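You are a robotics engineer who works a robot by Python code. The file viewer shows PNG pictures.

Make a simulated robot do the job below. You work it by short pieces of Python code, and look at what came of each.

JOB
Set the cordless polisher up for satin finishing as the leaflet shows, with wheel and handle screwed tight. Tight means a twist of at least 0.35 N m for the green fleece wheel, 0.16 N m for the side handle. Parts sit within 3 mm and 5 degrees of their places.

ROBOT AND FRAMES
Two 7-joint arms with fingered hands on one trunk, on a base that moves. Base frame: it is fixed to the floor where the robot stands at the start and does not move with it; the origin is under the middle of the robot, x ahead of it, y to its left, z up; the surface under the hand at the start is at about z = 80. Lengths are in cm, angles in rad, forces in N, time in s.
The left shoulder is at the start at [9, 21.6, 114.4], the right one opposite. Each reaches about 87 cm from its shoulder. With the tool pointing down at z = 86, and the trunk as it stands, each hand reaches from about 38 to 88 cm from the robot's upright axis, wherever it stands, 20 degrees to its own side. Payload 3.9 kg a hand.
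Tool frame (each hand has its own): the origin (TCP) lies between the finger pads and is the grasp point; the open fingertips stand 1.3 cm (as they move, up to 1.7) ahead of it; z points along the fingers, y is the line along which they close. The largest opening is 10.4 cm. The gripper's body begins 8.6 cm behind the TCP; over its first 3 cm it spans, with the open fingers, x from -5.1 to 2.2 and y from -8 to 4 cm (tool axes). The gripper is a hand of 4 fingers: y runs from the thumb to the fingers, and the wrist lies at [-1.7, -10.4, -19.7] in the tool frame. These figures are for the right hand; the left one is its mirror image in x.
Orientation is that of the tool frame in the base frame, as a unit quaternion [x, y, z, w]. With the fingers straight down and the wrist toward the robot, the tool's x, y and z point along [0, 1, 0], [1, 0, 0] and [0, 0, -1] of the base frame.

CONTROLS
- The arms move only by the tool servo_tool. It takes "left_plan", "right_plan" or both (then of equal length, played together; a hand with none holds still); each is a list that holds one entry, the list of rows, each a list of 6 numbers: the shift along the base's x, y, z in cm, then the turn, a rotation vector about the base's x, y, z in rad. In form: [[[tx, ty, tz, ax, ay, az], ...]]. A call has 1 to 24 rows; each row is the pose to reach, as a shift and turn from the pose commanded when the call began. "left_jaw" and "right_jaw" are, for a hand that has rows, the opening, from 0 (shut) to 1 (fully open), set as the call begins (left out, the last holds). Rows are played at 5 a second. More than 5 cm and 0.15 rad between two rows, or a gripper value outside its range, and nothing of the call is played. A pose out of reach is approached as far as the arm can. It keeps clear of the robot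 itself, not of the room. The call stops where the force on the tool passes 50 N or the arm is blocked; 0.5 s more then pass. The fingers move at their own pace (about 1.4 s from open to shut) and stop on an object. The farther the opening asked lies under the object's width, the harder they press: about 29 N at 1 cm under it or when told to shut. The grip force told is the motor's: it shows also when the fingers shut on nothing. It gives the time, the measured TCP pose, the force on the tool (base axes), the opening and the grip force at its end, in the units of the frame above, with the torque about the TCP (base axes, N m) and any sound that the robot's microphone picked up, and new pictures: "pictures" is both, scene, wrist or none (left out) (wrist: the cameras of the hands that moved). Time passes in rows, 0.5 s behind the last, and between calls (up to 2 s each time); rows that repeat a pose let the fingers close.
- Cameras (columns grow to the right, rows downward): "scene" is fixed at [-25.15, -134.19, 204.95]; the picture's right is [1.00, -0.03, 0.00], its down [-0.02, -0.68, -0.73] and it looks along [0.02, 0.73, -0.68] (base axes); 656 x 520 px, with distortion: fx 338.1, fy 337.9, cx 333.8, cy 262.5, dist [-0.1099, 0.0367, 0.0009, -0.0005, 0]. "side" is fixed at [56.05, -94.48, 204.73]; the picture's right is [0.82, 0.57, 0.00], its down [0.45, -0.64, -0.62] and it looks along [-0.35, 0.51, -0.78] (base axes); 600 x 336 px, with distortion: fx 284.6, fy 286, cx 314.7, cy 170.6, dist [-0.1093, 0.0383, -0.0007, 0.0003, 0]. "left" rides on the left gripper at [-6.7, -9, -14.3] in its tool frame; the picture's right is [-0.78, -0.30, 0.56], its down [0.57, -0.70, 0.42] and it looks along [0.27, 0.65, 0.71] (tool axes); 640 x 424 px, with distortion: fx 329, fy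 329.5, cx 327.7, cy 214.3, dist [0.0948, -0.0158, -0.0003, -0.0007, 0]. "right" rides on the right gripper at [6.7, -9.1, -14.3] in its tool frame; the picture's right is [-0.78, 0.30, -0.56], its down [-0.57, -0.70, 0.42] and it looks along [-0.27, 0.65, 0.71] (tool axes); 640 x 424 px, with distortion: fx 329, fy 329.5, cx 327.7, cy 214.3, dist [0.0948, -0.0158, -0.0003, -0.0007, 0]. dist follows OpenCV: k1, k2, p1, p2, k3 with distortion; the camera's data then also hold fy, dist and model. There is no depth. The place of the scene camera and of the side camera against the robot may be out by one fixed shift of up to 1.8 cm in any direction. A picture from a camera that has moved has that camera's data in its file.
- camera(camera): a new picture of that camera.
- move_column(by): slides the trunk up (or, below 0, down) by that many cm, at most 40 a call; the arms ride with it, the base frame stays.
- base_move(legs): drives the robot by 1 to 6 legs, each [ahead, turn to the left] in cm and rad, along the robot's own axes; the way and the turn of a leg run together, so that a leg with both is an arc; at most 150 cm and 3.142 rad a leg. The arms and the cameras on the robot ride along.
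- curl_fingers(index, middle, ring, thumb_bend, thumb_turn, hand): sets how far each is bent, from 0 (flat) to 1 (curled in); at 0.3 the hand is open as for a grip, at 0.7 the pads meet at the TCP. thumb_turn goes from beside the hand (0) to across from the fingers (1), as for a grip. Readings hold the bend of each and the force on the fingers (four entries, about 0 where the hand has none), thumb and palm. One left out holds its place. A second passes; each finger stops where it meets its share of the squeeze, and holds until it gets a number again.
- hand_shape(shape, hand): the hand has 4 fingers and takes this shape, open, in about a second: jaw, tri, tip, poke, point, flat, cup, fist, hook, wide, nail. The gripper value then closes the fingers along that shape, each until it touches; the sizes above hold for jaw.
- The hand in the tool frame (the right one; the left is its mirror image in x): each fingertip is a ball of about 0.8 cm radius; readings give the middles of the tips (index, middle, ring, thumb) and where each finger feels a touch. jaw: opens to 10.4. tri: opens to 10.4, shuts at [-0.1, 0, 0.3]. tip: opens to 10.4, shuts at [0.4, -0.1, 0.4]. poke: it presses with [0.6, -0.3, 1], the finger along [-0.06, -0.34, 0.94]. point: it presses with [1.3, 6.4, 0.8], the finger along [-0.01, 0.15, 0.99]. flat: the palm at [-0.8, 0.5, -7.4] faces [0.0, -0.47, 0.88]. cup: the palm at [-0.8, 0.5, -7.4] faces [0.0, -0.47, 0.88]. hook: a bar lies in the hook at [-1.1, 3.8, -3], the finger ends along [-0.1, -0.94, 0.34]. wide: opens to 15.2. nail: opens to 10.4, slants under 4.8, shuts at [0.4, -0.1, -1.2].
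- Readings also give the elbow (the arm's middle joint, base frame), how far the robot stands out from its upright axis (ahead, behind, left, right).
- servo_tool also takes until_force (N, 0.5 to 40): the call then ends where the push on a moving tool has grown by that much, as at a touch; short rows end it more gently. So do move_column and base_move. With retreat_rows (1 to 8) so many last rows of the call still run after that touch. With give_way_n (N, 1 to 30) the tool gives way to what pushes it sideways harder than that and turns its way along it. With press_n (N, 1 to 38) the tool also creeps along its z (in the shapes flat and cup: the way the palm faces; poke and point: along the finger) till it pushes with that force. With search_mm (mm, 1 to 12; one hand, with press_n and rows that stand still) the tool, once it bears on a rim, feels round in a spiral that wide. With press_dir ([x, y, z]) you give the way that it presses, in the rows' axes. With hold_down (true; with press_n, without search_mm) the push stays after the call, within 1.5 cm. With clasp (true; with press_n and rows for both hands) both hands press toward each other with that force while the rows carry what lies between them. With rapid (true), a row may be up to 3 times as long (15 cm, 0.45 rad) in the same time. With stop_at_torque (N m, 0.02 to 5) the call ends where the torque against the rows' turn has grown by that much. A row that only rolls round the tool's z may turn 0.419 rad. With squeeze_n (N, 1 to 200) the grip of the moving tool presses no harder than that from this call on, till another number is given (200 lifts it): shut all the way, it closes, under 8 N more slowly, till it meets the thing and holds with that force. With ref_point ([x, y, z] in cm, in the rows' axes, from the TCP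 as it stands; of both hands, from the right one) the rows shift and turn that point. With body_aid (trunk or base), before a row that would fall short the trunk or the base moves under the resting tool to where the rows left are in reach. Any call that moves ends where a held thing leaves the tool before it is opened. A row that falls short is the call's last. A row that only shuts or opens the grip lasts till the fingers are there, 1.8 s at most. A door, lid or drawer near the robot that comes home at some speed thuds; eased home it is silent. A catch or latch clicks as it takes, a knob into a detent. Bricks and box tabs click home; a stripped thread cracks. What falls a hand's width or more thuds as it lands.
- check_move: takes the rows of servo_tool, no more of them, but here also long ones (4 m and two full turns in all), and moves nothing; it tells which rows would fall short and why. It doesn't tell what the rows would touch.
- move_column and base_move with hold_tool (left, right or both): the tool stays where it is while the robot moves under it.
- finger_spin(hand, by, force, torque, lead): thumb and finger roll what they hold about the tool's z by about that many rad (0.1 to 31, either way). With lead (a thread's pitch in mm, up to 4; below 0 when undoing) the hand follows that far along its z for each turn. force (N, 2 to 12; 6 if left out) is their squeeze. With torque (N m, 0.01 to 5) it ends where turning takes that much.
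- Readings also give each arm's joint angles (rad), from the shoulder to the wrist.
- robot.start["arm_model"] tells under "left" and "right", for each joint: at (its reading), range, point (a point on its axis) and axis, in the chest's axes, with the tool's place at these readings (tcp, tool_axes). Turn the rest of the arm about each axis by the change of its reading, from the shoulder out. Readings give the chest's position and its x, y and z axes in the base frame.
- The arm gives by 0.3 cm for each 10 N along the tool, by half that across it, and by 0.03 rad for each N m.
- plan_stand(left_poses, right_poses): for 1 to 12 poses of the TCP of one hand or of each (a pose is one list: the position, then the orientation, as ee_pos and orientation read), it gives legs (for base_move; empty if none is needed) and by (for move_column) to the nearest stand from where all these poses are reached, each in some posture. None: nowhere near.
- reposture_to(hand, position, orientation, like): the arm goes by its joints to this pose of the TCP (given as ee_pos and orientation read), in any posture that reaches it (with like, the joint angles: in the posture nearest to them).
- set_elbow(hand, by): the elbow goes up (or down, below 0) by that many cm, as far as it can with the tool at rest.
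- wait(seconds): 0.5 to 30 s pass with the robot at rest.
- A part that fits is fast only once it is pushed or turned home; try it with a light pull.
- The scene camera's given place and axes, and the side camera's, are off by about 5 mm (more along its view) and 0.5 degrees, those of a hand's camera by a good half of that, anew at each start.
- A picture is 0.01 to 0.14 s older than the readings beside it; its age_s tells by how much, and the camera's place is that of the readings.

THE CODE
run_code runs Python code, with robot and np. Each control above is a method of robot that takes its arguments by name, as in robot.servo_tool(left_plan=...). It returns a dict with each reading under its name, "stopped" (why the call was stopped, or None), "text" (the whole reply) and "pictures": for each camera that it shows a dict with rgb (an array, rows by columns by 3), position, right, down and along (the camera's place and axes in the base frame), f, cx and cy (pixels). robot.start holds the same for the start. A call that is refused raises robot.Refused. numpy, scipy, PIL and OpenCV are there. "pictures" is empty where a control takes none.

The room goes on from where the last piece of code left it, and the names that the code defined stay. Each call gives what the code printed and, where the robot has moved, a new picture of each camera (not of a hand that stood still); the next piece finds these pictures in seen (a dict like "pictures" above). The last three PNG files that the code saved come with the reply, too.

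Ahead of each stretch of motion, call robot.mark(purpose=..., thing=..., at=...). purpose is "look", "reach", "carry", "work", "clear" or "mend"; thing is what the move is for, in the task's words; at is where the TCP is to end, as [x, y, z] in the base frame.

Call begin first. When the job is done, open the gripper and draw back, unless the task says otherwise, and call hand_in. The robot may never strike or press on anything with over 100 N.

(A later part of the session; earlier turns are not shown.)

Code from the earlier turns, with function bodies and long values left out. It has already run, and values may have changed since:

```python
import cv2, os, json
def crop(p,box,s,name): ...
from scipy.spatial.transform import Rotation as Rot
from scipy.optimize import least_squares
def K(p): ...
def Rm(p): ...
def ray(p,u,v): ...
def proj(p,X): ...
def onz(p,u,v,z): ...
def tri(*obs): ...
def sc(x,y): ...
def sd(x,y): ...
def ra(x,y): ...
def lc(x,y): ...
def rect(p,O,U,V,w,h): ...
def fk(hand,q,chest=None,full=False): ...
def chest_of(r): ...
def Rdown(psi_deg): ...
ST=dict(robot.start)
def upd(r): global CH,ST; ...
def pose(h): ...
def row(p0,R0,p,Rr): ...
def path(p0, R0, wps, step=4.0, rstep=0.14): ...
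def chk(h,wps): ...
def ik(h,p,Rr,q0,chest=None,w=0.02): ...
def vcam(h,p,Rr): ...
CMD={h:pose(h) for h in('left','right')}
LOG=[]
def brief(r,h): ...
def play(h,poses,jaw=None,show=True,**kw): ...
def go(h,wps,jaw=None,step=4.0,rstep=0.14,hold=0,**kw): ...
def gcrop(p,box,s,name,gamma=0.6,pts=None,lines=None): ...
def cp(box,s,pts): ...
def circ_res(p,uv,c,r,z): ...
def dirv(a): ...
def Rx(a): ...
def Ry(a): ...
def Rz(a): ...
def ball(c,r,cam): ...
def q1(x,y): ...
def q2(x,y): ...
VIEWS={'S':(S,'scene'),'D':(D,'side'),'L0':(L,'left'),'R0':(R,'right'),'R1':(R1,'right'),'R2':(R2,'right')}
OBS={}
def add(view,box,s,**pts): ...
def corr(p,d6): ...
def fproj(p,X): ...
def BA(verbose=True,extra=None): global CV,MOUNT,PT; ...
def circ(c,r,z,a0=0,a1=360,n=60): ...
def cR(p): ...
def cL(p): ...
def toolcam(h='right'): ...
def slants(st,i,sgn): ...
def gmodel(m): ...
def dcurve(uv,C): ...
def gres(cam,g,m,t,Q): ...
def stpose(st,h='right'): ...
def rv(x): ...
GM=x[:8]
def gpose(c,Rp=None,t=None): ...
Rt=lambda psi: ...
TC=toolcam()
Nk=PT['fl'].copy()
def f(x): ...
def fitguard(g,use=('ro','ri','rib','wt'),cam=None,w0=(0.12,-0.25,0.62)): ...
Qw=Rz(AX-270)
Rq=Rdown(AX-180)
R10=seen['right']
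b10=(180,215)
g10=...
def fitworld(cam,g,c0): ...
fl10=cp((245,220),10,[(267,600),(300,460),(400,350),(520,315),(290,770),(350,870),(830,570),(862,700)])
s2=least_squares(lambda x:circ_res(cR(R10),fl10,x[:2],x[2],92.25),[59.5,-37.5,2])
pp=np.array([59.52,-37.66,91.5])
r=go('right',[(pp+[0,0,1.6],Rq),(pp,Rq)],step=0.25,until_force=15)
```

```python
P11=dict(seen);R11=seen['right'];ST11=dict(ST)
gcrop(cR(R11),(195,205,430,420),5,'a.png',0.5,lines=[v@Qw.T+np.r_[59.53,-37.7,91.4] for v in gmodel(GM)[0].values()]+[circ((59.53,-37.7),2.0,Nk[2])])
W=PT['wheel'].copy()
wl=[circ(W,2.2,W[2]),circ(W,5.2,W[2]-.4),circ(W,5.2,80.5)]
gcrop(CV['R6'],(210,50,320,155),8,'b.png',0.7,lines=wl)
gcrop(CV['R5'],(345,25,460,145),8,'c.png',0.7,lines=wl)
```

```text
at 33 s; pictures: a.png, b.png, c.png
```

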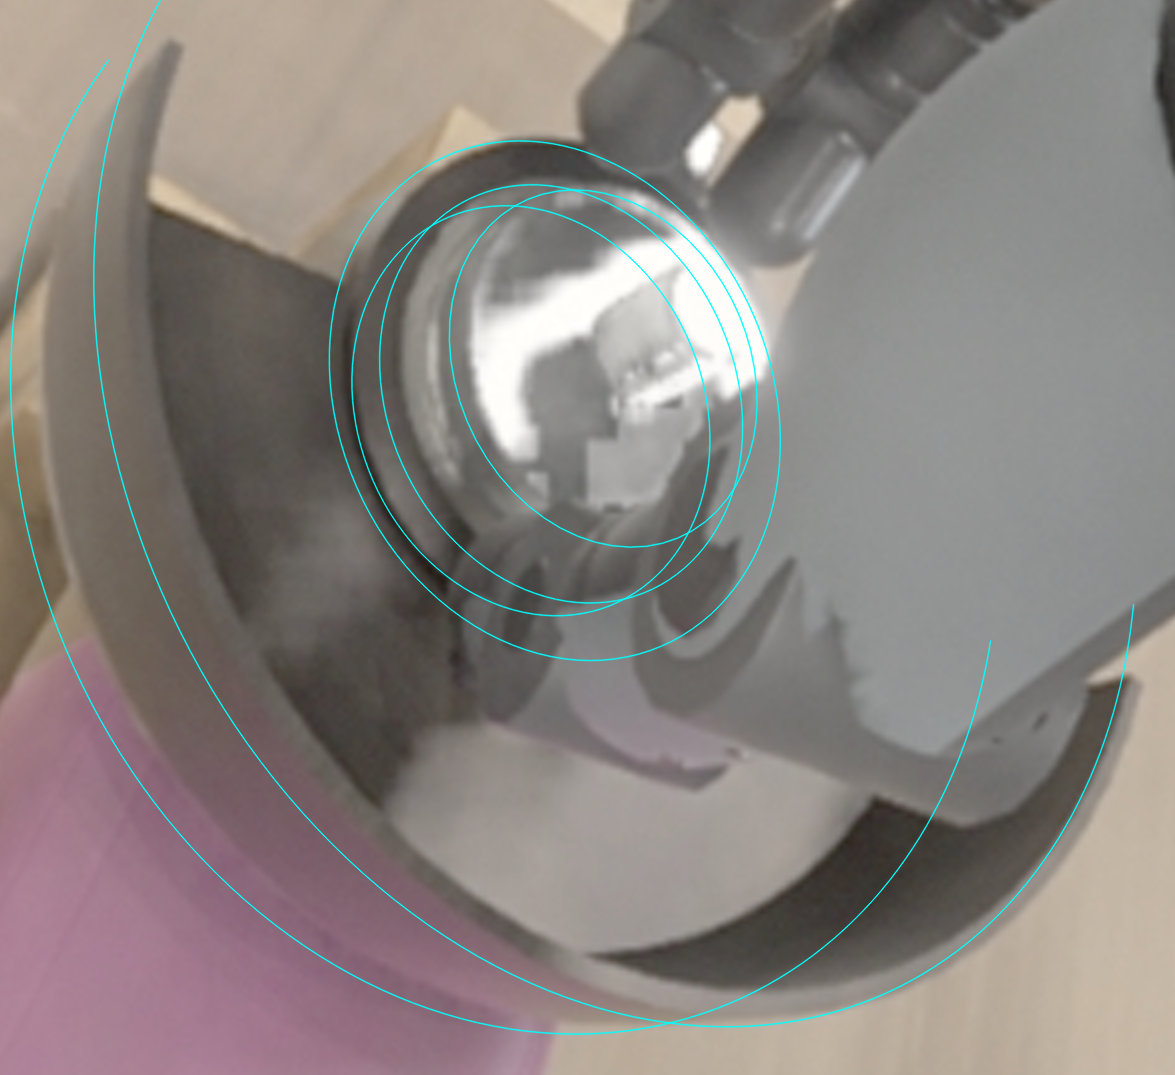

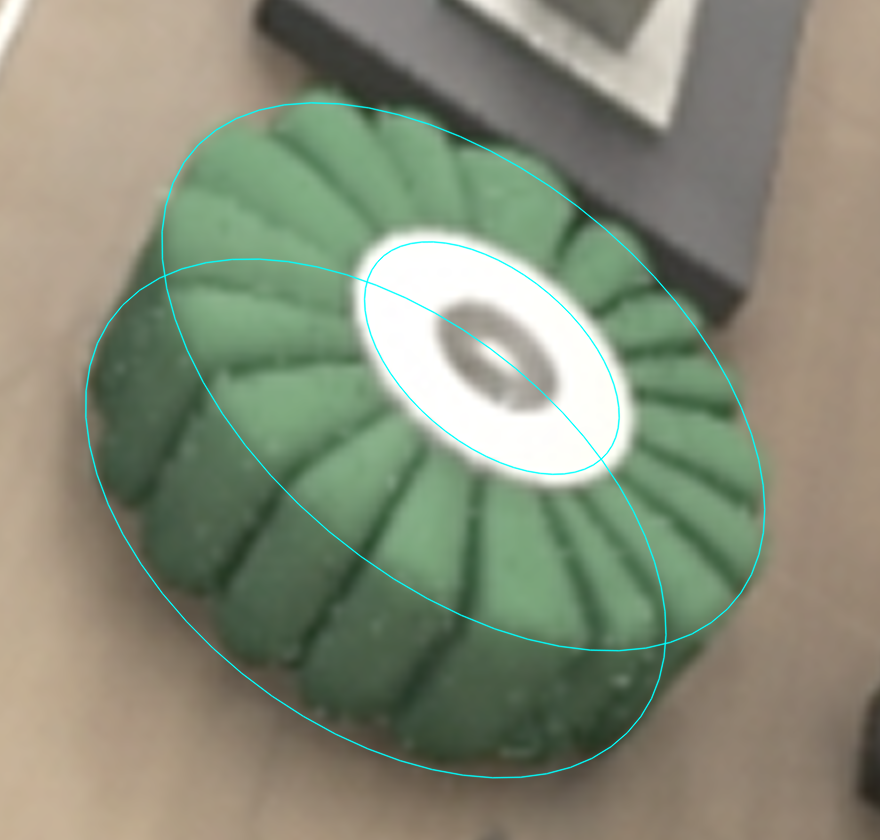

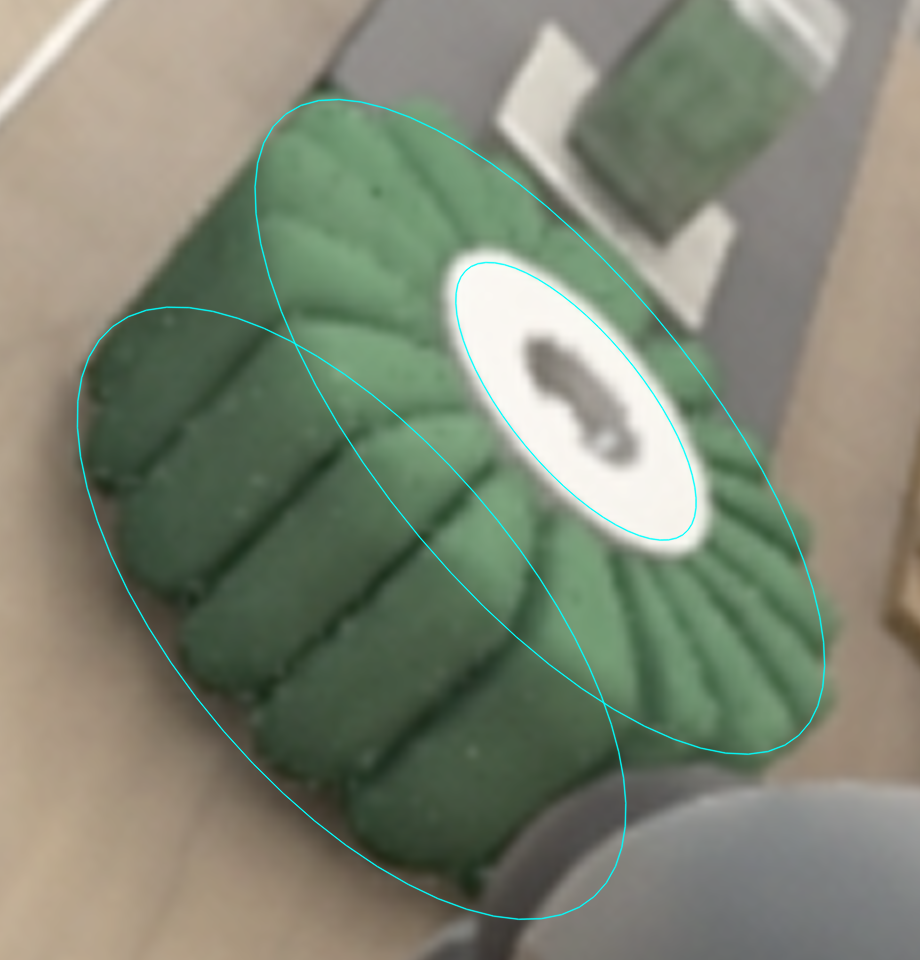

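```python
p,Q=CMD['right']
def sim(h,poses,q0=None):
    q=np.array(ST[h+'_joint angles'] if q0 is None else q0);out=[]
    for p_,R_ in poses:
        q,e=ik(h,p_,R_,q);out.append((q,e))
    return out
wps=[(np.array([59.5,-37.7,97.5]),Rq),(np.array([57,-33,101.]),Rdown(-40)),(np.array([52,-23,101.]),Rdown(30)),(np.array([45,-10,98.]),Rdown(80)),(np.array([37.6,2,92.]),Rdown(105)),(np.array([37,5.7,88.]),Rdown(110)),(np.array([37,5.7,83.2]),Rdown(110))]
print(chk('right',wps))
wps2=wps+[(np.array([37,5.7,92]),Rdown(110)),(np.array([45,-15,101]),Rdown(110)),(np.array([59.5,-37.7,100]),Rdown(110)),(np.array([59.5,-37.7,96]),Rdown(110))]+[(np.array([59.5,-37.7,96]),Rdown(a)) for a in(60,0,-60,-100)]
print(chk('right',wps2))
for p_,psi in(([37.6,2,92.],105),([38,0,93.],100),([37,5.7,89],110)):
    c=vcam('right',p_,Rdown(psi));print(proj(c,[W]))
```

```text
right hand would fall short: row 5, 6, 7 (row 5: joint 4, 6 at its end (1 is at the shoulder); short by 12.2 cm and 4.66 rad; another posture of the arm reaches the last pose; with body_aid the robot looks for a place from which the rows are in reach)
right fingertips at the last pose, as now bent (base frame): [[35.1, 8.2, 82.5], [37.0, 8.8, 82.5], [40.0, 6.2, 88.4], [38.0, 3.0, 82.7]]
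right hand would fall short: row 5, 6, 7, 8, 9, 10, 11, 12 (row 5: joint 4, 6 at its end (1 is at the shoulder); short by 12.2 cm and 4.66 rad; another posture of the arm reaches the last pose; with body_aid the robot looks for a place from which the rows are in reach)
right fingertips at the last pose, as now bent (base frame): [[59.8, -40.6, 95.3], [57.9, -40.2, 95.3], [56.6, -36.5, 101.2], [60.0, -34.6, 95.5]]
[[290.41 271.1 ]]
[[290.28 252.22]]
[[286.28 301.87]]
at 33 s; pictures: scene, side
```

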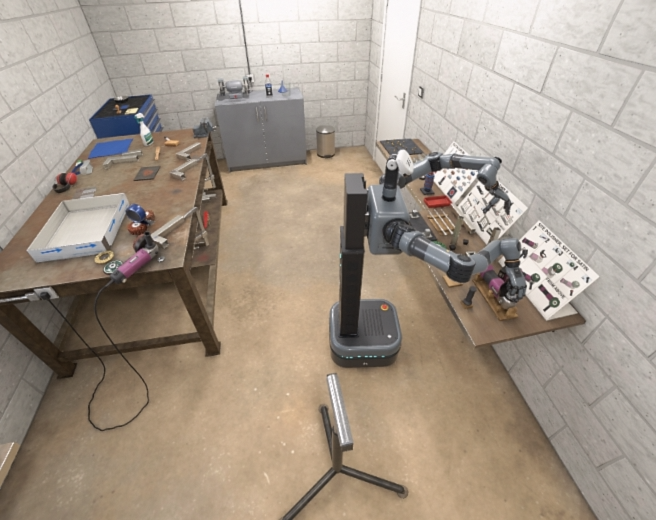

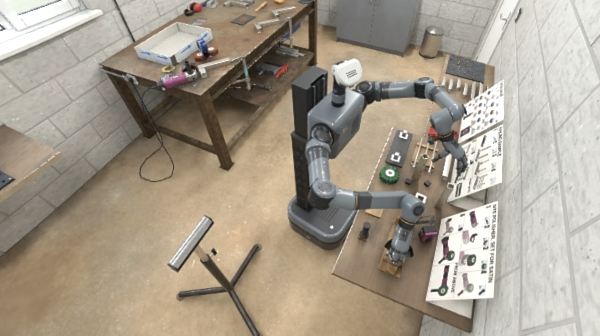

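```python
def rows_of(p0,R0,poses):
    out=[];prev=np.zeros(3)
    for p_,R_ in poses:
        r_=np.array(row(p0,R0,p_,R_));v=r_[3:];n=np.linalg.norm(v)
        if n>1e-6:
            v=min([v+k*2*np.pi*v/n for k in(-1,0,1)],key=lambda u:np.linalg.norm(u-prev))
        prev=v;out.append([float(a) for a in np.r_[r_[:3],v]])
    return out
def chk(h,wps):
    p0,R0=CMD[h]
    return robot.check_move(**{h+'_plan':[rows_of(p0,R0,wps)]})['text'].split('\n')[0]
def play(h,poses,jaw=None,show=True,**kw):
    p0,R0=CMD[h]
    a={h+'_plan':[rows_of(p0,R0,poses)]}
    if jaw is not None:a[h+'_jaw']=jaw
    r=upd(robot.servo_tool(**a,**kw));LOG.append(r)
    if r['stopped'] or any(k in kw for k in('press_n','give_way_n')): CMD[h]=pose(h)
    else: CMD[h]=(np.array(poses[-1][0],float),poses[-1][1])
    if show: brief(r,h)
    return r
def brief(r,h):
    ks=['clock','stopped',h+'_ee_pos',h+'_force',h+'_wrist_torque',h+'_opening',h+'_grasp_force',h+'_finger forces',h+'_joint angles',h+'_elbow']
    print({k.replace(h+'_',''):r.get(k) for k in ks})
    p,Rr=pose(h);print('  yaw %.1f'%np.degrees(np.arctan2(Rr[1,1],Rr[0,1])),'z',Rr[:,2].round(3).tolist())
    o='left' if h=='right' else 'right'
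    for l in r['text'].split('\n'):
        k=l.split(':')[0]
        if k.startswith(o) or l.startswith('stopped'):continue
        if k not in r or any(w in k for w in('heard','touch','mean','allow')): print('  |',l)
print(chk('right',wps));print(chk('right',wps2))
for (q,e),w_ in zip(sim('right',wps2),wps2):print(w_[0],q,round(e,2))
```

```text
every row is in reach
every row is in reach
[ 59.5 -37.7  97.5] [ 1.4   1.36 -1.38  1.84  1.18 -1.78  2.13] 0.0
[ 57. -33. 101.] [ 1.4   1.61 -1.33  2.16  1.13 -1.45  1.63] 0.0
[ 52. -23. 101.] [ 1.39  1.78 -1.25  2.32  1.61 -0.85  0.42] 0.0
[ 45. -10.  98.] [ 1.33  1.5  -1.11  2.31  2.02 -0.92 -0.36] 0.0
[37.6  2.  92. ] [ 1.35  1.1  -1.24  2.33  1.85 -0.9  -0.42] 0.0
[37.   5.7 88. ] [ 1.34  0.93 -1.33  2.24  1.75 -0.87 -0.45] 0.0
[37.   5.7 83.2] [ 1.27  0.89 -1.41  2.2   1.64 -0.81 -0.47] 0.0
[37.   5.7 92. ] [ 1.38  0.96 -1.25  2.25  1.84 -0.93 -0.44] 0.0
[ 45 -15 101] [ 1.31  1.44 -0.99  2.04  2.37 -1.34 -1.03] 0.0
[ 59.5 -37.7 100. ] [ 1.36  1.14 -1.03  0.92  2.19 -1.9  -1.67] 0.0
[ 59.5 -37.7  96. ] [ 1.29  1.13 -1.04  0.95  2.18 -1.83 -1.71] 0.0
[ 59.5 -37.7  96. ] [ 1.17  1.53 -1.1   1.5   2.22 -1.14 -0.9 ] 0.0
[ 59.5 -37.7  96. ] [ 1.02  1.71 -1.09  2.    1.31 -0.86  0.73] 0.0
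[ 59.5 -37.7  96. ] [ 1.15  1.44 -1.16  1.95  1.01 -1.61  1.83] 0.0
[ 59.5 -37.7  96. ] [ 1.32  1.22 -1.28  1.67  1.24 -1.98  2.4 ] 0.0
at 33 s; pictures: scene, side
```

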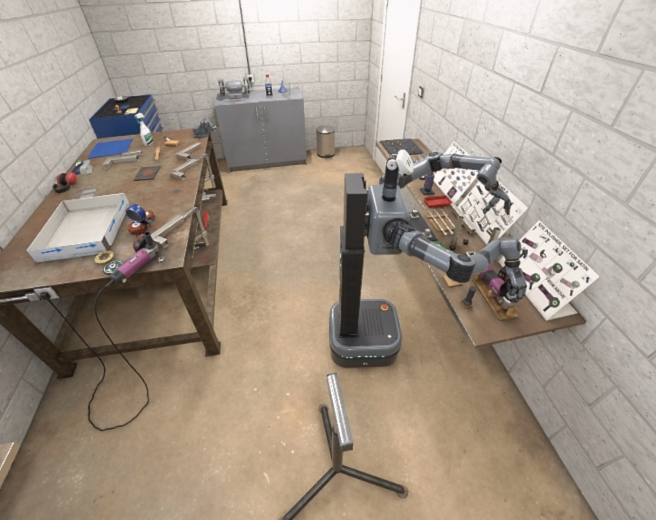

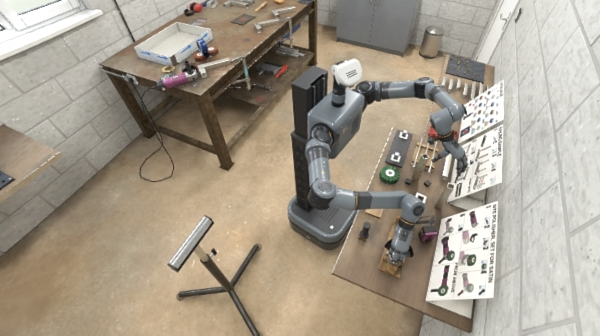

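```python
marks=[PT[k] for k in('lBR','lwh','lfr','lh1','lh2')]
Rn=robot.camera(camera='right')['pictures']['right']
gcrop(cR(R10),(0,40,130,150),7,'a.png',0.9,pts=marks)
gcrop(cR(Rn),(0,40,130,150),7,'b.png',0.9,pts=marks)
gcrop(cR(Rn),(195,205,430,420),5,'c.png',0.5,lines=[v@Qw.T+np.r_[59.53,-37.7,91.4] for v in gmodel(GM)[0].values()]+[circ((59.53,-37.7),2.0,Nk[2])])
print(Rn['position'],R11['position'])
```

```text
[ 64.44 -27.41 106.84] [ 64.44 -27.41 106.84]
at 33 s; pictures: a.png, b.png, c.png
```

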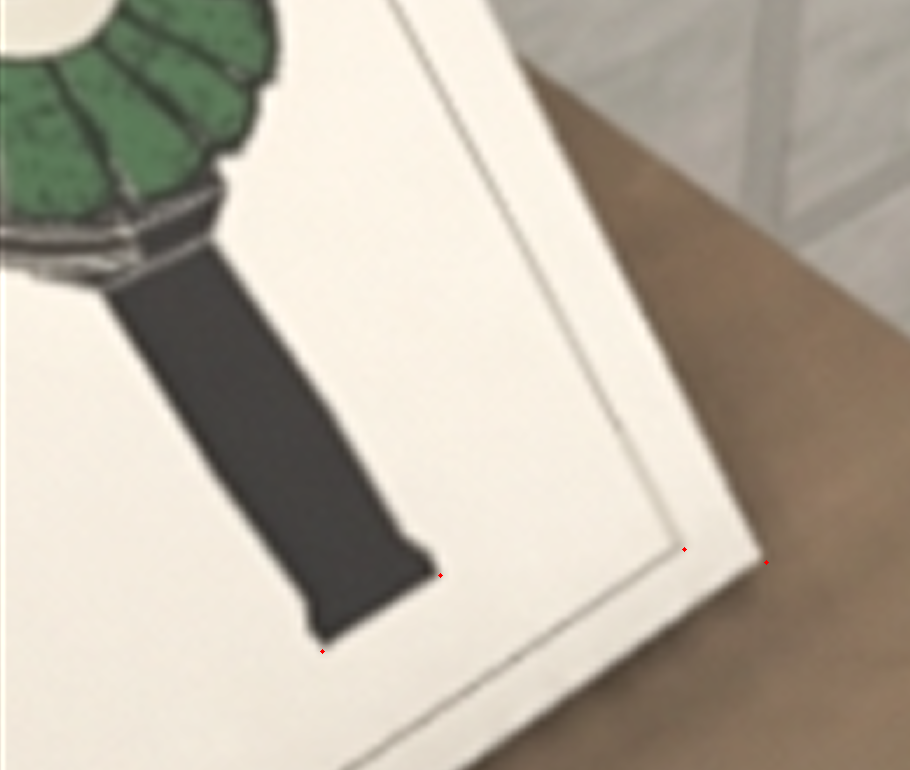

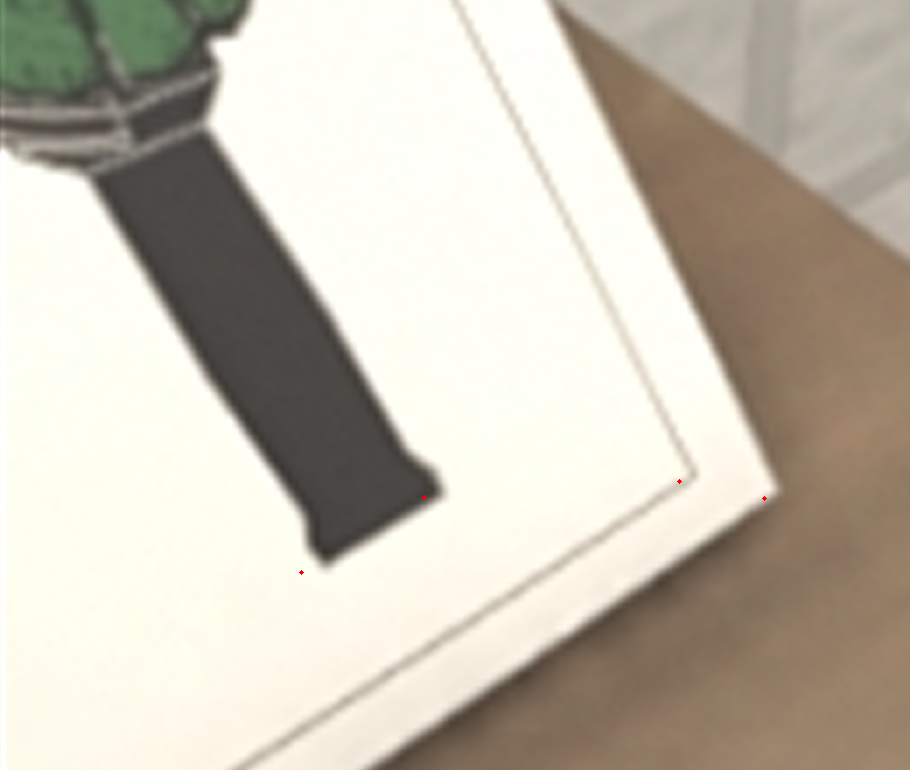

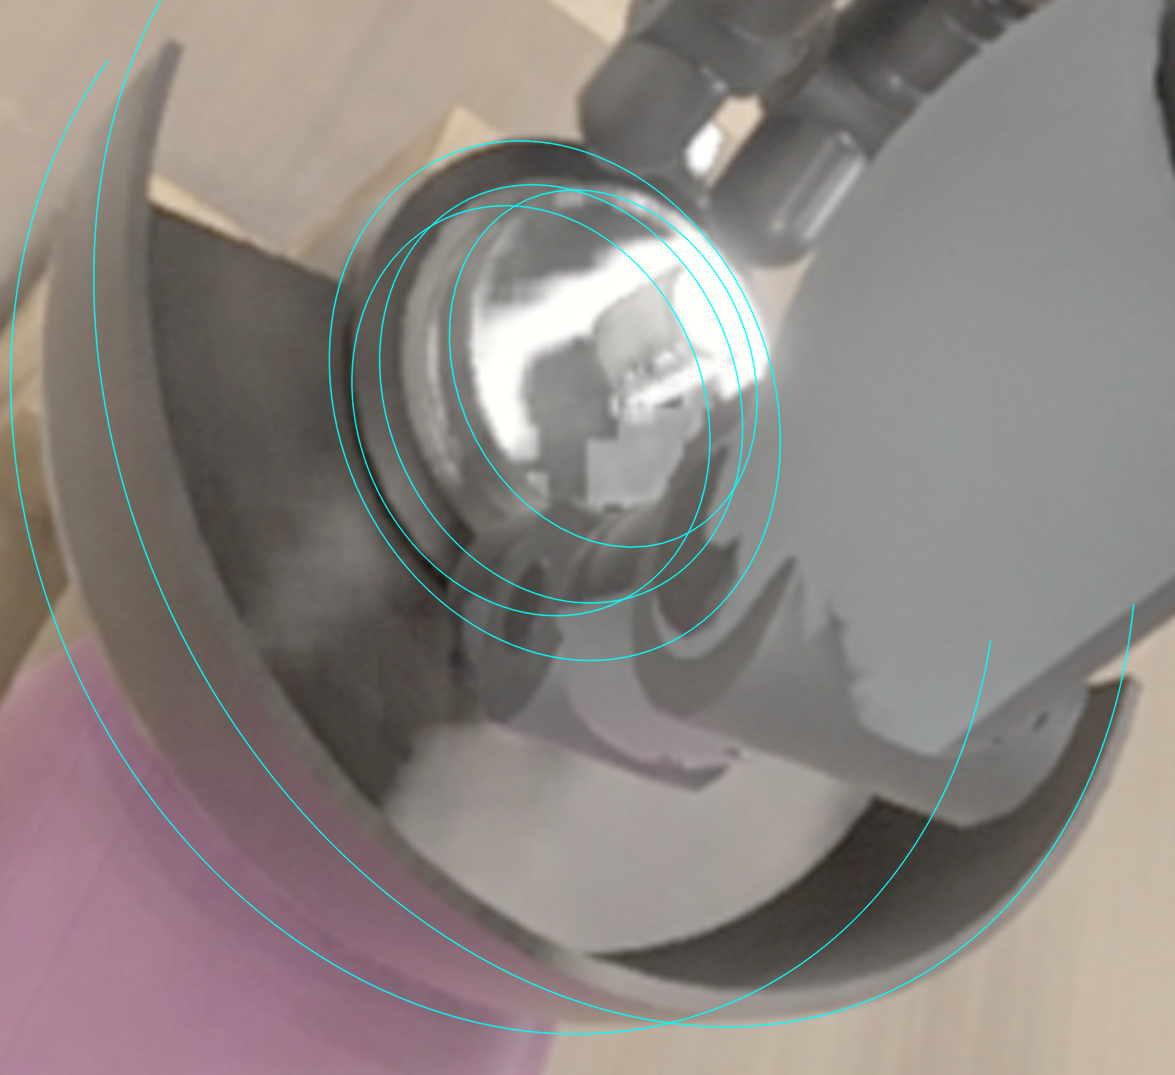

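```python
CMD['right']=(np.array([59.52,-37.66,92.58]),Rq)
def smooth(p0,R0,wps,step=4.0,rstep=0.14):
    # rounded path through waypoints, resampled evenly
    from scipy.interpolate import PchipInterpolator
    from scipy.spatial.transform import Slerp
    Ps=np.array([p0]+[w[0] for w in wps],float);Rs=Rot.from_matrix([R0]+[w[1] for w in wps])
    d=np.maximum(np.linalg.norm(np.diff(Ps,axis=0),axis=1)/step,(Rs[1:]*Rs[:-1].inv()).magnitude()/rstep)
    t=np.r_[0,np.cumsum(d)];n=int(np.ceil(t[-1]));u=np.linspace(0,t[-1],n+1)[1:]
    return list(zip(PchipInterpolator(t,Ps)(u),Slerp(t,Rs)(u).as_matrix()))
def flow(h,wps,jaw=None,step=3.8,rstep=0.145,**kw):
    ps=smooth(*CMD[h],wps,step,rstep);print('rows',len(ps))
    while len(ps)>24:
        r=play(h,ps[:24],jaw,**kw);ps=ps[24:]
        if r['stopped']:return r
    return play(h,ps,jaw,**kw)
robot.mark(purpose='clear',thing='guard',at=[59.5,-37.7,97.5])
r=play('right',[(np.array([59.5,-37.66,94.5]),Rq),(np.array([59.4,-37.5,97.5]),Rdown(-76))],show=False)
robot.mark(purpose='reach',thing='green fleece wheel',at=[37,5.7,83.2])
r=flow('right',[(np.array([57,-33,101.]),Rdown(-40)),(np.array([52,-23,101.]),Rdown(30)),(np.array([45,-10,98.]),Rdown(80)),(np.array([37.6,2,91.5]),Rdown(105))],jaw=1.0)
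r=upd(robot.hand_shape(shape='wide',hand='right'));print(r['right_ee_pos'],r['right_fingertips'])
```

```text
rows 23
{'clock': 38.7, 'stopped': None, 'ee_pos': [37.59, 2.06, 91.27], 'force': [0.5, 0.4, 0.7], 'wrist_torque': [-0.02, 0.01, -0.01], 'opening': 10.07, 'grasp_force': 0.0, 'finger forces': [0.0, 0.1, 0.0, 0.0, 0.0, 0.1], 'joint angles': [1.407, 1.107, -1.314, 2.327, 1.864, -0.841, -0.436], 'elbow': [30.68, -40.63, 116.25]}
  yaw 104.9 z [-0.003, 0.004, -1.0]
  | right joints allow a turn about the tool's z of: [0.524, -3.142]
[37.64, 2.1, 91.27] [[1.57, 8.15, -1.47], [-1.13, 8.28, -1.06], [-3.61, 7.35, -1.1], [0.02, -8.38, -1.35]]
at 40 s; pictures: scene, right, side
```

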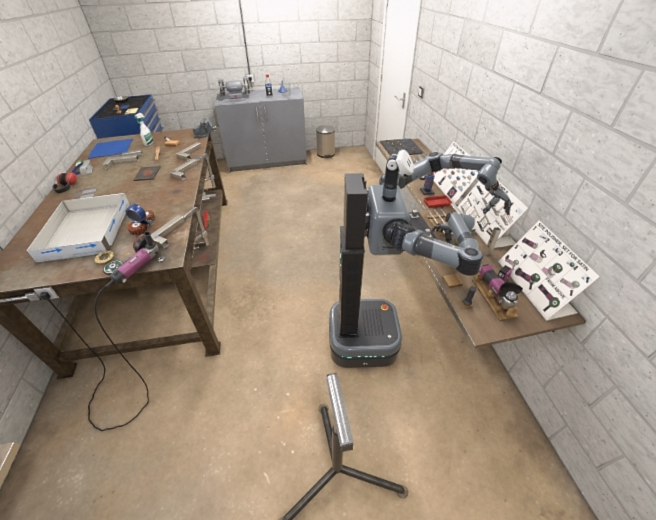

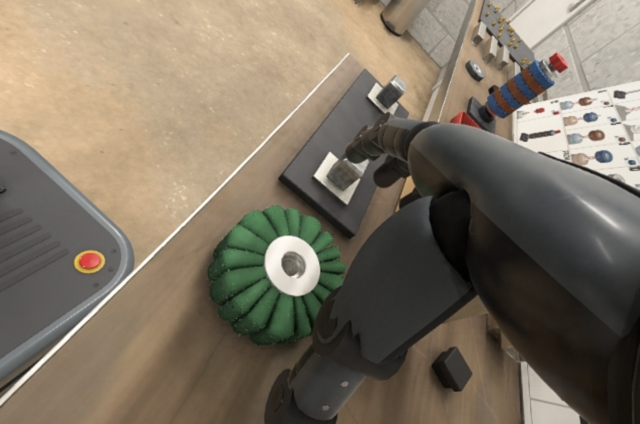

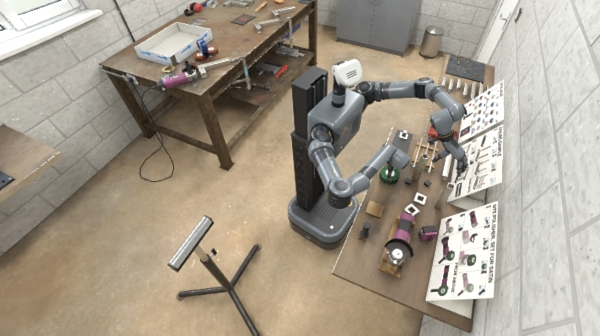

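```python
P12=dict(seen);R12=seen['right'];ST12=dict(ST)
from scipy import ndimage as ndi
def blob_edge(p,seed,thr,R_=45,mode='min'):
    im=p['rgb'].astype(float);g=im.min(2) if mode=='min' else im.mean(2)
    out=[]
    for a in np.linspace(0,2*np.pi,48,endpoint=False):
        t=np.arange(0,R_,.1);u=seed[0]+t*np.cos(a);v=seed[1]+t*np.sin(a)
        s=ndi.map_coordinates(g,[v,u],order=1)
        idx=np.where(s>thr)[0]
        if len(idx)==0:continue
        i=idx[-1]
        if i<len(t)-2:out.append((u[i],v[i]))
    return np.array(out)
HUB={}
VIEWS['R12']=(R12,'right')
for v,Rr_ in(('R1',26),('R2',28),('R5',28),('R6',24),('R12',40)):
    p_=VIEWS[v][0];sd_=proj(cR(p_),W)[0];e=blob_edge(p_,sd_,140,Rr_);HUB[v]=e
    s2=least_squares(lambda x:circ_res(cR(p_),e,x[:2],2.42,x[2]),[37,5.7,84.4],loss='soft_l1',f_scale=.03);s3=least_squares(lambda x:circ_res(cR(p_),e,x[:2],x[2],84.4),[37,5.7,2.4],loss='soft_l1',f_scale=.03)
    print(v,len(e),s2.x,s3.x,np.median(np.abs(s3.fun)));OBS['wheel',v]=fproj(cR(p_),np.r_[s3.x[:2],84.4])[0]
gcrop(cR(R12),(195,135,375,355),5.5,'a.png',0.7,lines=[circ(W,2.42,W[2]),circ(W,5.25,W[2]-.5),circ(W,5.25,80.7)],pts=[PT[k] for k in('plA','plB','sq1','sq2','sq3')])
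gcrop(seen['side'],(375,225,425,275),16,'b.png',0.8)
```

```text
R1 48 [37.01  5.74 84.44] [37.02  5.8   2.42] 0.01409494559868052
R2 48 [37.08  5.65 84.56] [37.09  5.9   2.44] 0.018083189262683597
R5 46 [37.03  4.7  84.78] [37.04  5.73  2.48] 0.028303556097185822
R6 48 [37.04  5.22 84.87] [37.05  5.83  2.46] 0.02560214145570927
R12 48 [37.17  5.97 84.02] [37.11  5.71  2.38] 0.009354540171790937
at 40 s; pictures: a.png, b.png
```

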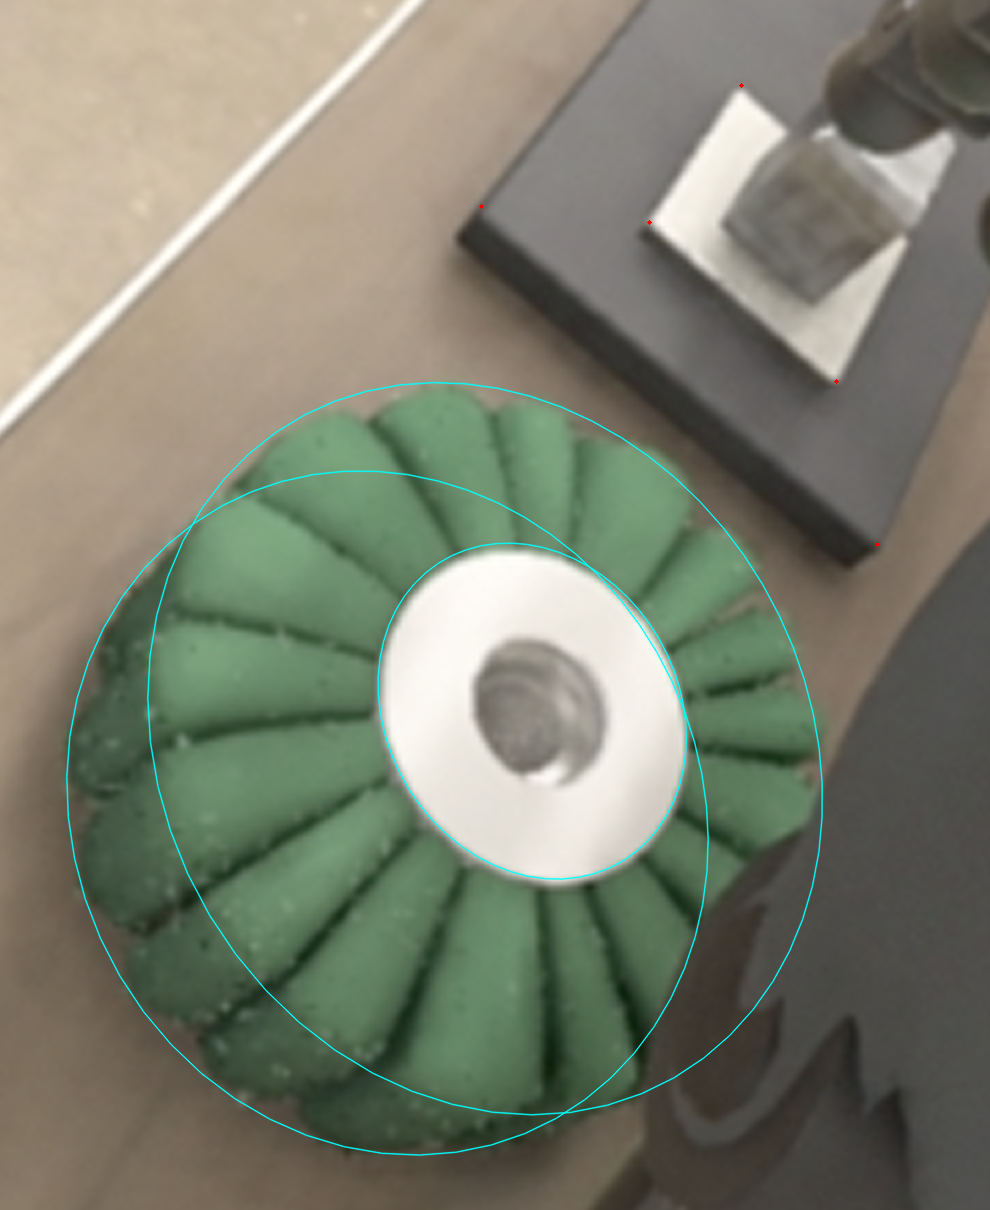

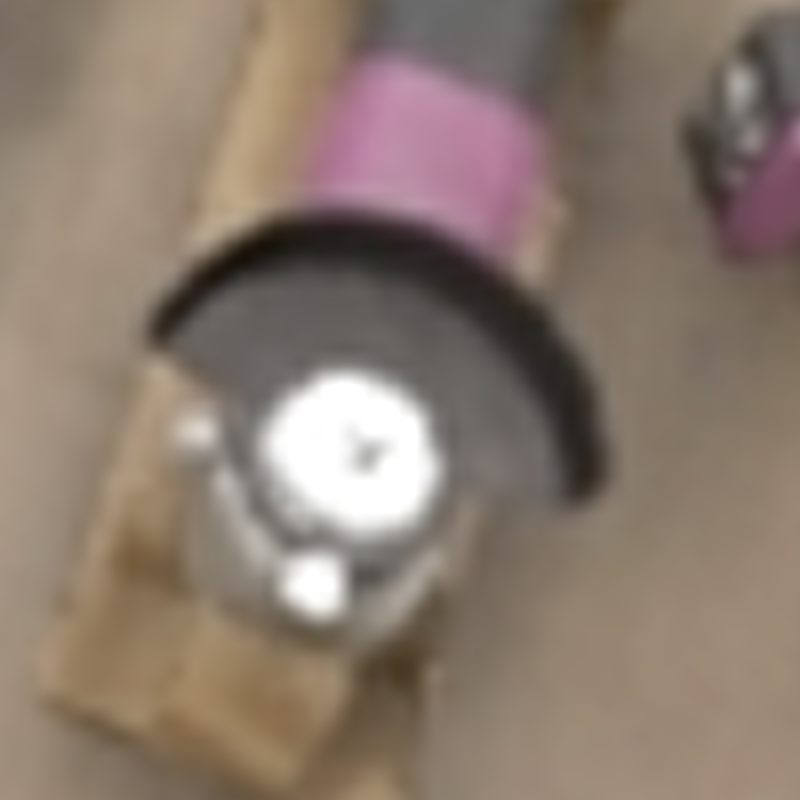

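```python
CMD['right']=(CMD['right'][0]+[0,0.03,-0.15],CMD['right'][1])
W=np.array([37.08,5.75,84.4]);Rw=Rdown(105);pw=np.array([37.08,5.75,83.1])
r=flow('right',[(pw+[0,0,4.5],Rw),(pw+[0,0,1.5],Rw),(pw,Rw)],jaw=0.87,step=2)
r=play('right',[(pw,Rw)],jaw=0.58,squeeze_n=25)
print(r['right_fingertips'],r['right_bend'])
```

```text
rows 5
{'clock': 41.2, 'stopped': None, 'ee_pos': [37.1, 5.7, 82.98], 'force': [-0.4, -1.1, -0.6], 'wrist_torque': [-0.03, 0.0, -0.01], 'opening': 13.38, 'grasp_force': 0.0, 'finger forces': [0.0, 0.0, 0.0, 0.0, 0.1, 0.0], 'joint angles': [1.339, 0.915, -1.497, 2.236, 1.58, -0.71, -0.333], 'elbow': [33.99, -37.44, 112.29]}
  yaw 104.9 z [-0.005, 0.005, -1.0]
  | right joints allow a turn about the tool's z of: [2.793, -3.142]
{'clock': 42.7, 'stopped': None, 'ee_pos': [36.94, 5.74, 83.32], 'force': [-1.1, 0.6, 3.2], 'wrist_torque': [-0.03, 0.1, -0.05], 'opening': 10.35, 'grasp_force': 25.2, 'finger forces': [19.7, 9.2, 0.5, 0.0, 27.9, 0.1], 'joint angles': [1.342, 0.915, -1.496, 2.239, 1.58, -0.712, -0.328], 'elbow': [33.85, -37.07, 112.35]}
  yaw 104.9 z [-0.004, 0.003, -1.0]
  | right_mean force: [-0.13, -0.33, 0.96]
  | right_touch: [[1.15, 5.28, -0.61], [-1.12, 5.4, 0.37], [-2.95, 4.72, 0.13], [-0.09, -5.13, -0.77]]
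  | right joints allow a turn about the tool's z of: [2.793, -3.142]
[[1.23, 5.89, 0.24], [-1.14, 5.89, 0.39], [-3.43, 5.27, 0.09], [-0.08, -5.99, 0.12]] [0.3, 0.31, 0.36, 0.3, 0.99]
at 43 s; pictures: scene, right, side
```

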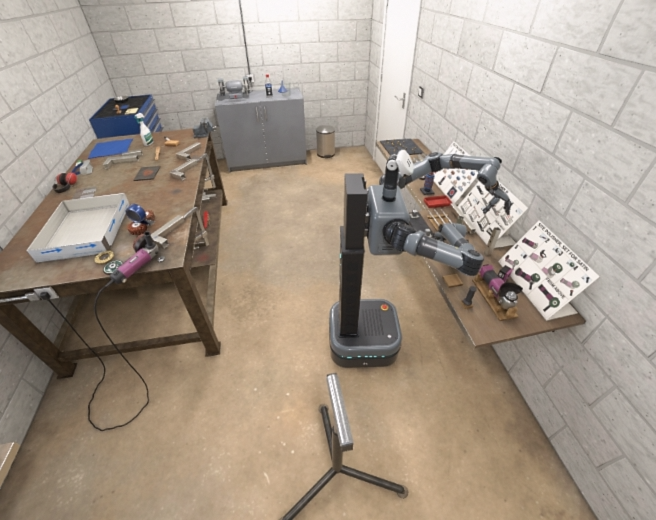

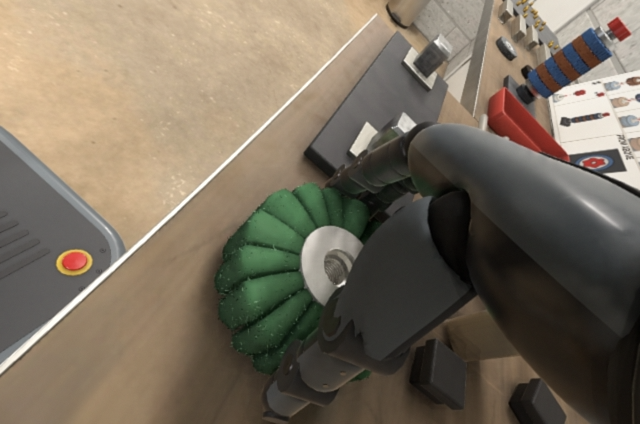

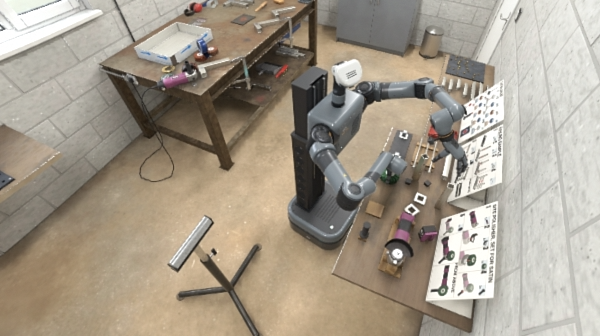

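```python
P13=dict(seen);R13=seen['right'];ST13=dict(ST)
robot.mark(purpose='carry',thing='green fleece wheel',at=[59.5,-37.7,97])
r=play('right',[(pw+[0,0,.5],Rw),(pw+[0,0,1.2],Rw),(pw+[0,0,2.2],Rw)])
print(r['right_fingertips'],r['right_bend'])
```

```text
{'clock': 43.8, 'stopped': None, 'ee_pos': [37.13, 5.57, 85.19], 'force': [-1.0, 0.7, -0.7], 'wrist_torque': [-0.02, -0.02, 0.01], 'opening': 10.37, 'grasp_force': 25.0, 'finger forces': [19.7, 8.4, 2.3, 0.0, 28.9, 0.0], 'joint angles': [1.365, 0.937, -1.454, 2.26, 1.63, -0.742, -0.328], 'elbow': [33.75, -37.54, 113.09]}
  yaw 104.9 z [-0.003, 0.008, -1.0]
  | right_touch: [[1.1, 5.21, -0.67], [-1.14, 5.35, 0.37], [-3.0, 4.64, 0.06], [-0.03, -5.22, -0.68]]
  | right joints allow a turn about the tool's z of: [2.618, -3.142]
[[1.17, 5.84, 0.31], [-1.05, 5.84, 0.4], [-3.42, 5.02, 0.11], [-0.04, -5.99, 0.06]] [0.31, 0.31, 0.37, 0.3, 0.98]
at 44 s; pictures: scene, right, side
```

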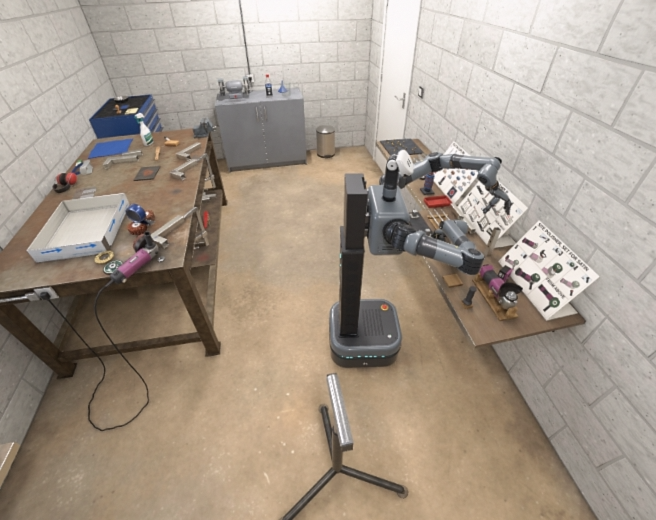

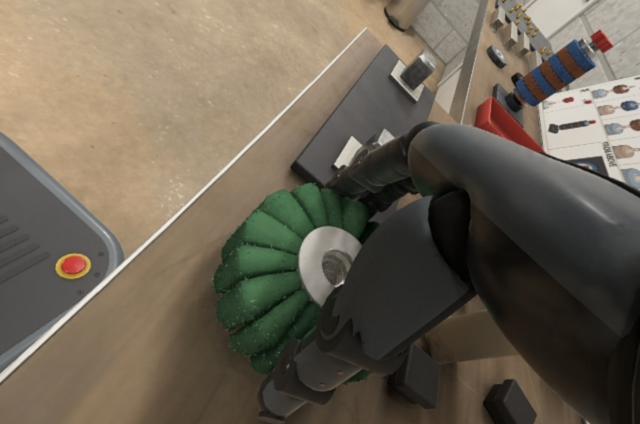

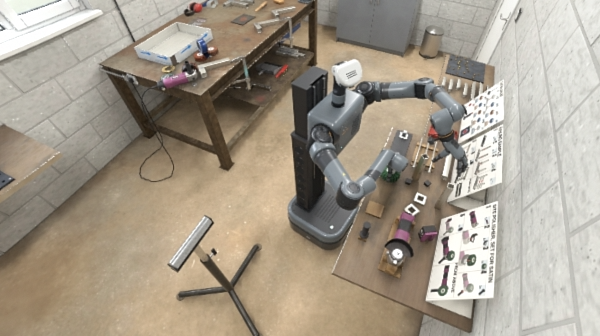

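```python
P14=dict(seen);R14=seen['right'];ST14=dict(ST)
SP=np.array([59.51,-37.70,92.25])
r=flow('right',[(np.array([37.8,3,92.]),Rw),(np.array([45,-14,99.]),Rw),(np.array([56.5,-33.5,99.5]),Rw),(np.r_[SP[:2],97.8],Rw)],step=3.3)
print(r['right_fingertips'],r['right_bend'])
```

```text
rows 17
{'clock': 47.7, 'stopped': None, 'ee_pos': [59.5, -37.79, 97.77], 'force': [-0.2, 0.8, -1.4], 'wrist_torque': [0.0, 0.0, 0.01], 'opening': 10.18, 'grasp_force': 25.0, 'finger forces': [16.8, 8.3, 2.9, 0.0, 25.3, 0.1], 'joint angles': [1.33, 1.194, -1.098, 1.004, 2.244, -1.777, -1.623], 'elbow': [28.84, -42.74, 116.26]}
  yaw 104.9 z [-0.002, 0.002, -1.0]
  | right_touch: [[1.16, 5.24, -0.59], [-1.15, 5.32, 0.38], [-3.13, 4.6, 0.09], [0.05, -5.17, -0.62]]
  | right joints allow a turn about the tool's z of: [4.712, -0.349]
[[1.17, 5.84, 0.31], [-1.05, 5.84, 0.4], [-3.42, 5.02, 0.11], [-0.04, -5.99, 0.06]] [0.3, 0.31, 0.37, 0.31, 0.98]
at 48 s; pictures: scene, right, side
```

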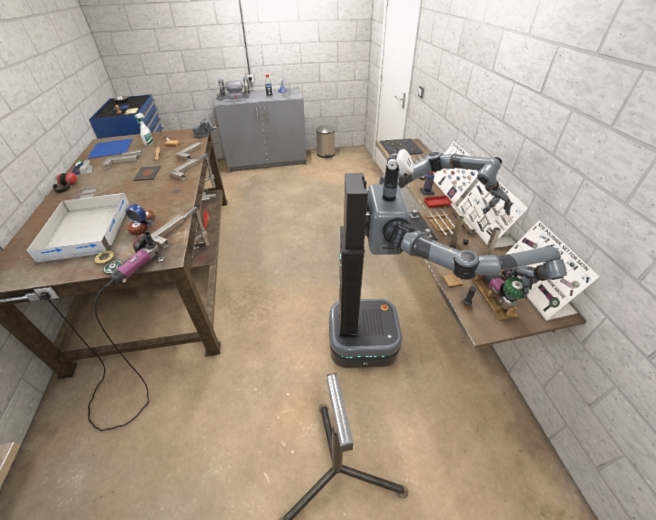

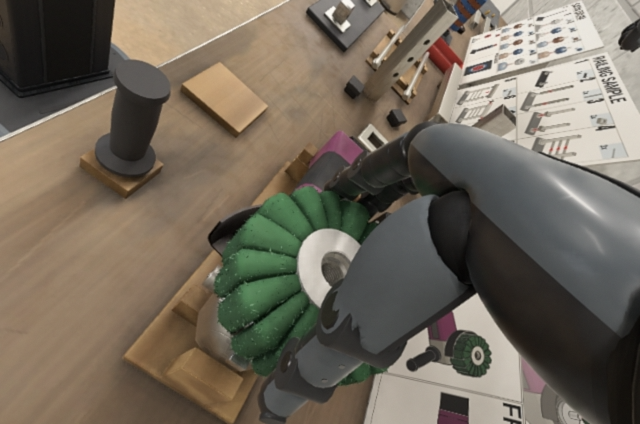

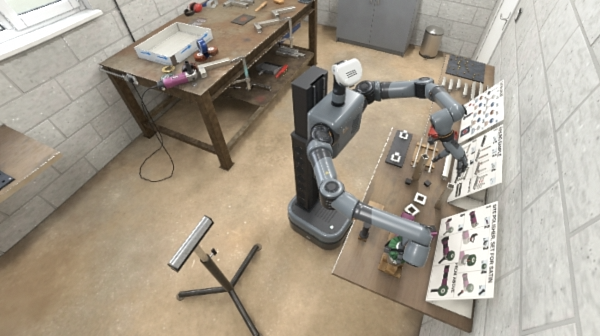

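```python
P15=dict(seen);R15=seen['right'];ST15=dict(ST)
def tcimg(p):c=dict(TC);c['rgb']=p['rgb'];return c
def hub_tool(p,thr=120):
    im=p['rgb'].astype(float).min(2);out=[]
    sd_=np.array([335,266.])
    for a in np.radians(np.linspace(120,300,25)):
        t=np.arange(22,52,.1);u=sd_[0]+t*np.cos(a);v=sd_[1]+t*np.sin(a);s=ndi.map_coordinates(im,[v,u],order=1)
        g=-np.gradient(ndi.gaussian_filter1d(s,5));i=np.argmax(g);out.append((u[i],v[i]))
    return np.array(out)
for nm,p_ in(('13',R13),('14',R14),('15',R15)):
    e=hub_tool(p_)
    for z in(-1.25,-1.05):
        s2=least_squares(lambda x:circ_res(TC,e,x[:2],2.39,z),[0,0],loss='soft_l1',f_scale=.02);print(nm,z,s2.x,np.median(np.abs(s2.fun)).round(3),end=' | ')
    s2=least_squares(lambda x:circ_res(TC,e,x[:2],2.39,x[2]),[0,0,-1.2],loss='soft_l1',f_scale=.02);print(s2.x)
def wheel_hit(uv,c):
    o,d=ray(TC,*uv);t=np.arange(10,30,.01);X=o+t[:,None]*d;r=np.linalg.norm(X[:,:2]-c[:2],axis=1);zt=c[2]+np.clip((r-2.4)/2.8,0,1)*.5
    ins=(r<5.15)&(X[:,2]>zt)&(X[:,2]<c[2]+3.7)
    return X[np.argmax(ins)] if ins.any() else None
def wheel_track(A,B,c):
    ga=cv2.cvtColor(A['rgb'],cv2.COLOR_RGB2GRAY);gb=cv2.cvtColor(B['rgb'],cv2.COLOR_RGB2GRAY)
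    def nrm(g):
        g=g.astype(np.float32);l=cv2.GaussianBlur(g,(0,0),5);return np.clip(128+150*(g-l)/(l+10),0,255).astype(np.uint8)
    im=A['rgb'].astype(int);m=((im[...,1]>im[...,0]+12)&(im[...,1]>im[...,2]+8)).astype(np.uint8);m[:170]=0;m[:,400:]=0
    m=cv2.erode(cv2.morphologyEx(m,cv2.MORPH_CLOSE,np.ones((5,5),np.uint8)),np.ones((7,7),np.uint8))
    f0=cv2.goodFeaturesToTrack(nrm(ga),200,.02,4,mask=m);f1,st,er=cv2.calcOpticalFlowPyrLK(nrm(ga),nrm(gb),f0,None,winSize=(13,13),maxLevel=2)
    X=[];U=[]
    for a,b,s_ in zip(f0[:,0],f1[:,0],st[:,0]):
        h=wheel_hit(a,c)
        if s_ and h is not None:X.append(h);U.append(b)
    X=np.array(X);U=np.array(U)
    s=least_squares(lambda x:(fproj(TC,(X-c)@rv(x[3:]).T+c+x[:3])-U).ravel(),np.zeros(6),loss='cauchy',f_scale=.3)
    print(len(X),'shift',s.x[:3],'rot',np.degrees(s.x[3:]),'med',np.median(np.abs(s.fun)).round(2));return c+s.x[:3],rv(s.x[3:])
c13=np.array([0,0,-1.2])
wheel_track(R13,R14,c13);wheel_track(R13,R15,c13)
gcrop(cR(R15),(60,40,380,424),3.5,'a.png',0.7,pts=[PT[k] for k in('bFN','bFF','bRN','blk1','blk2','htop','boss','plA','plB')],lines=[v@Qw.T+np.r_[SP[:2],91.35] for k,v in gmodel(GM)[0].items() if k=='wt'])
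gcrop(R13,(205,175,385,390),4.5,'b.png',0.7);gcrop(R15,(205,175,385,390),4.5,'c.png',0.7)
```

```text
13 -1.25 [-0.33  0.31] 0.008 | 13 -1.05 [-0.38  0.45] 0.006 | [-0.37  0.42 -1.1 ]
14 -1.25 [-0.23  0.2 ] 0.011 | 14 -1.05 [-0.28  0.35] 0.006 | [-0.26  0.31 -1.11]
15 -1.25 [-0.24  0.06] 0.02 | 15 -1.05 [-0.3   0.21] 0.02 | [-0.29  0.19 -1.07]
119 shift [ 0.07 -0.04  0.07] rot [-0.14 -0.7   0.57] med 0.21
119 shift [ 0.01 -0.1   0.15] rot [-0.55 -2.19  0.41] med 0.33
at 48 s; pictures: a.png, b.png, c.png
```

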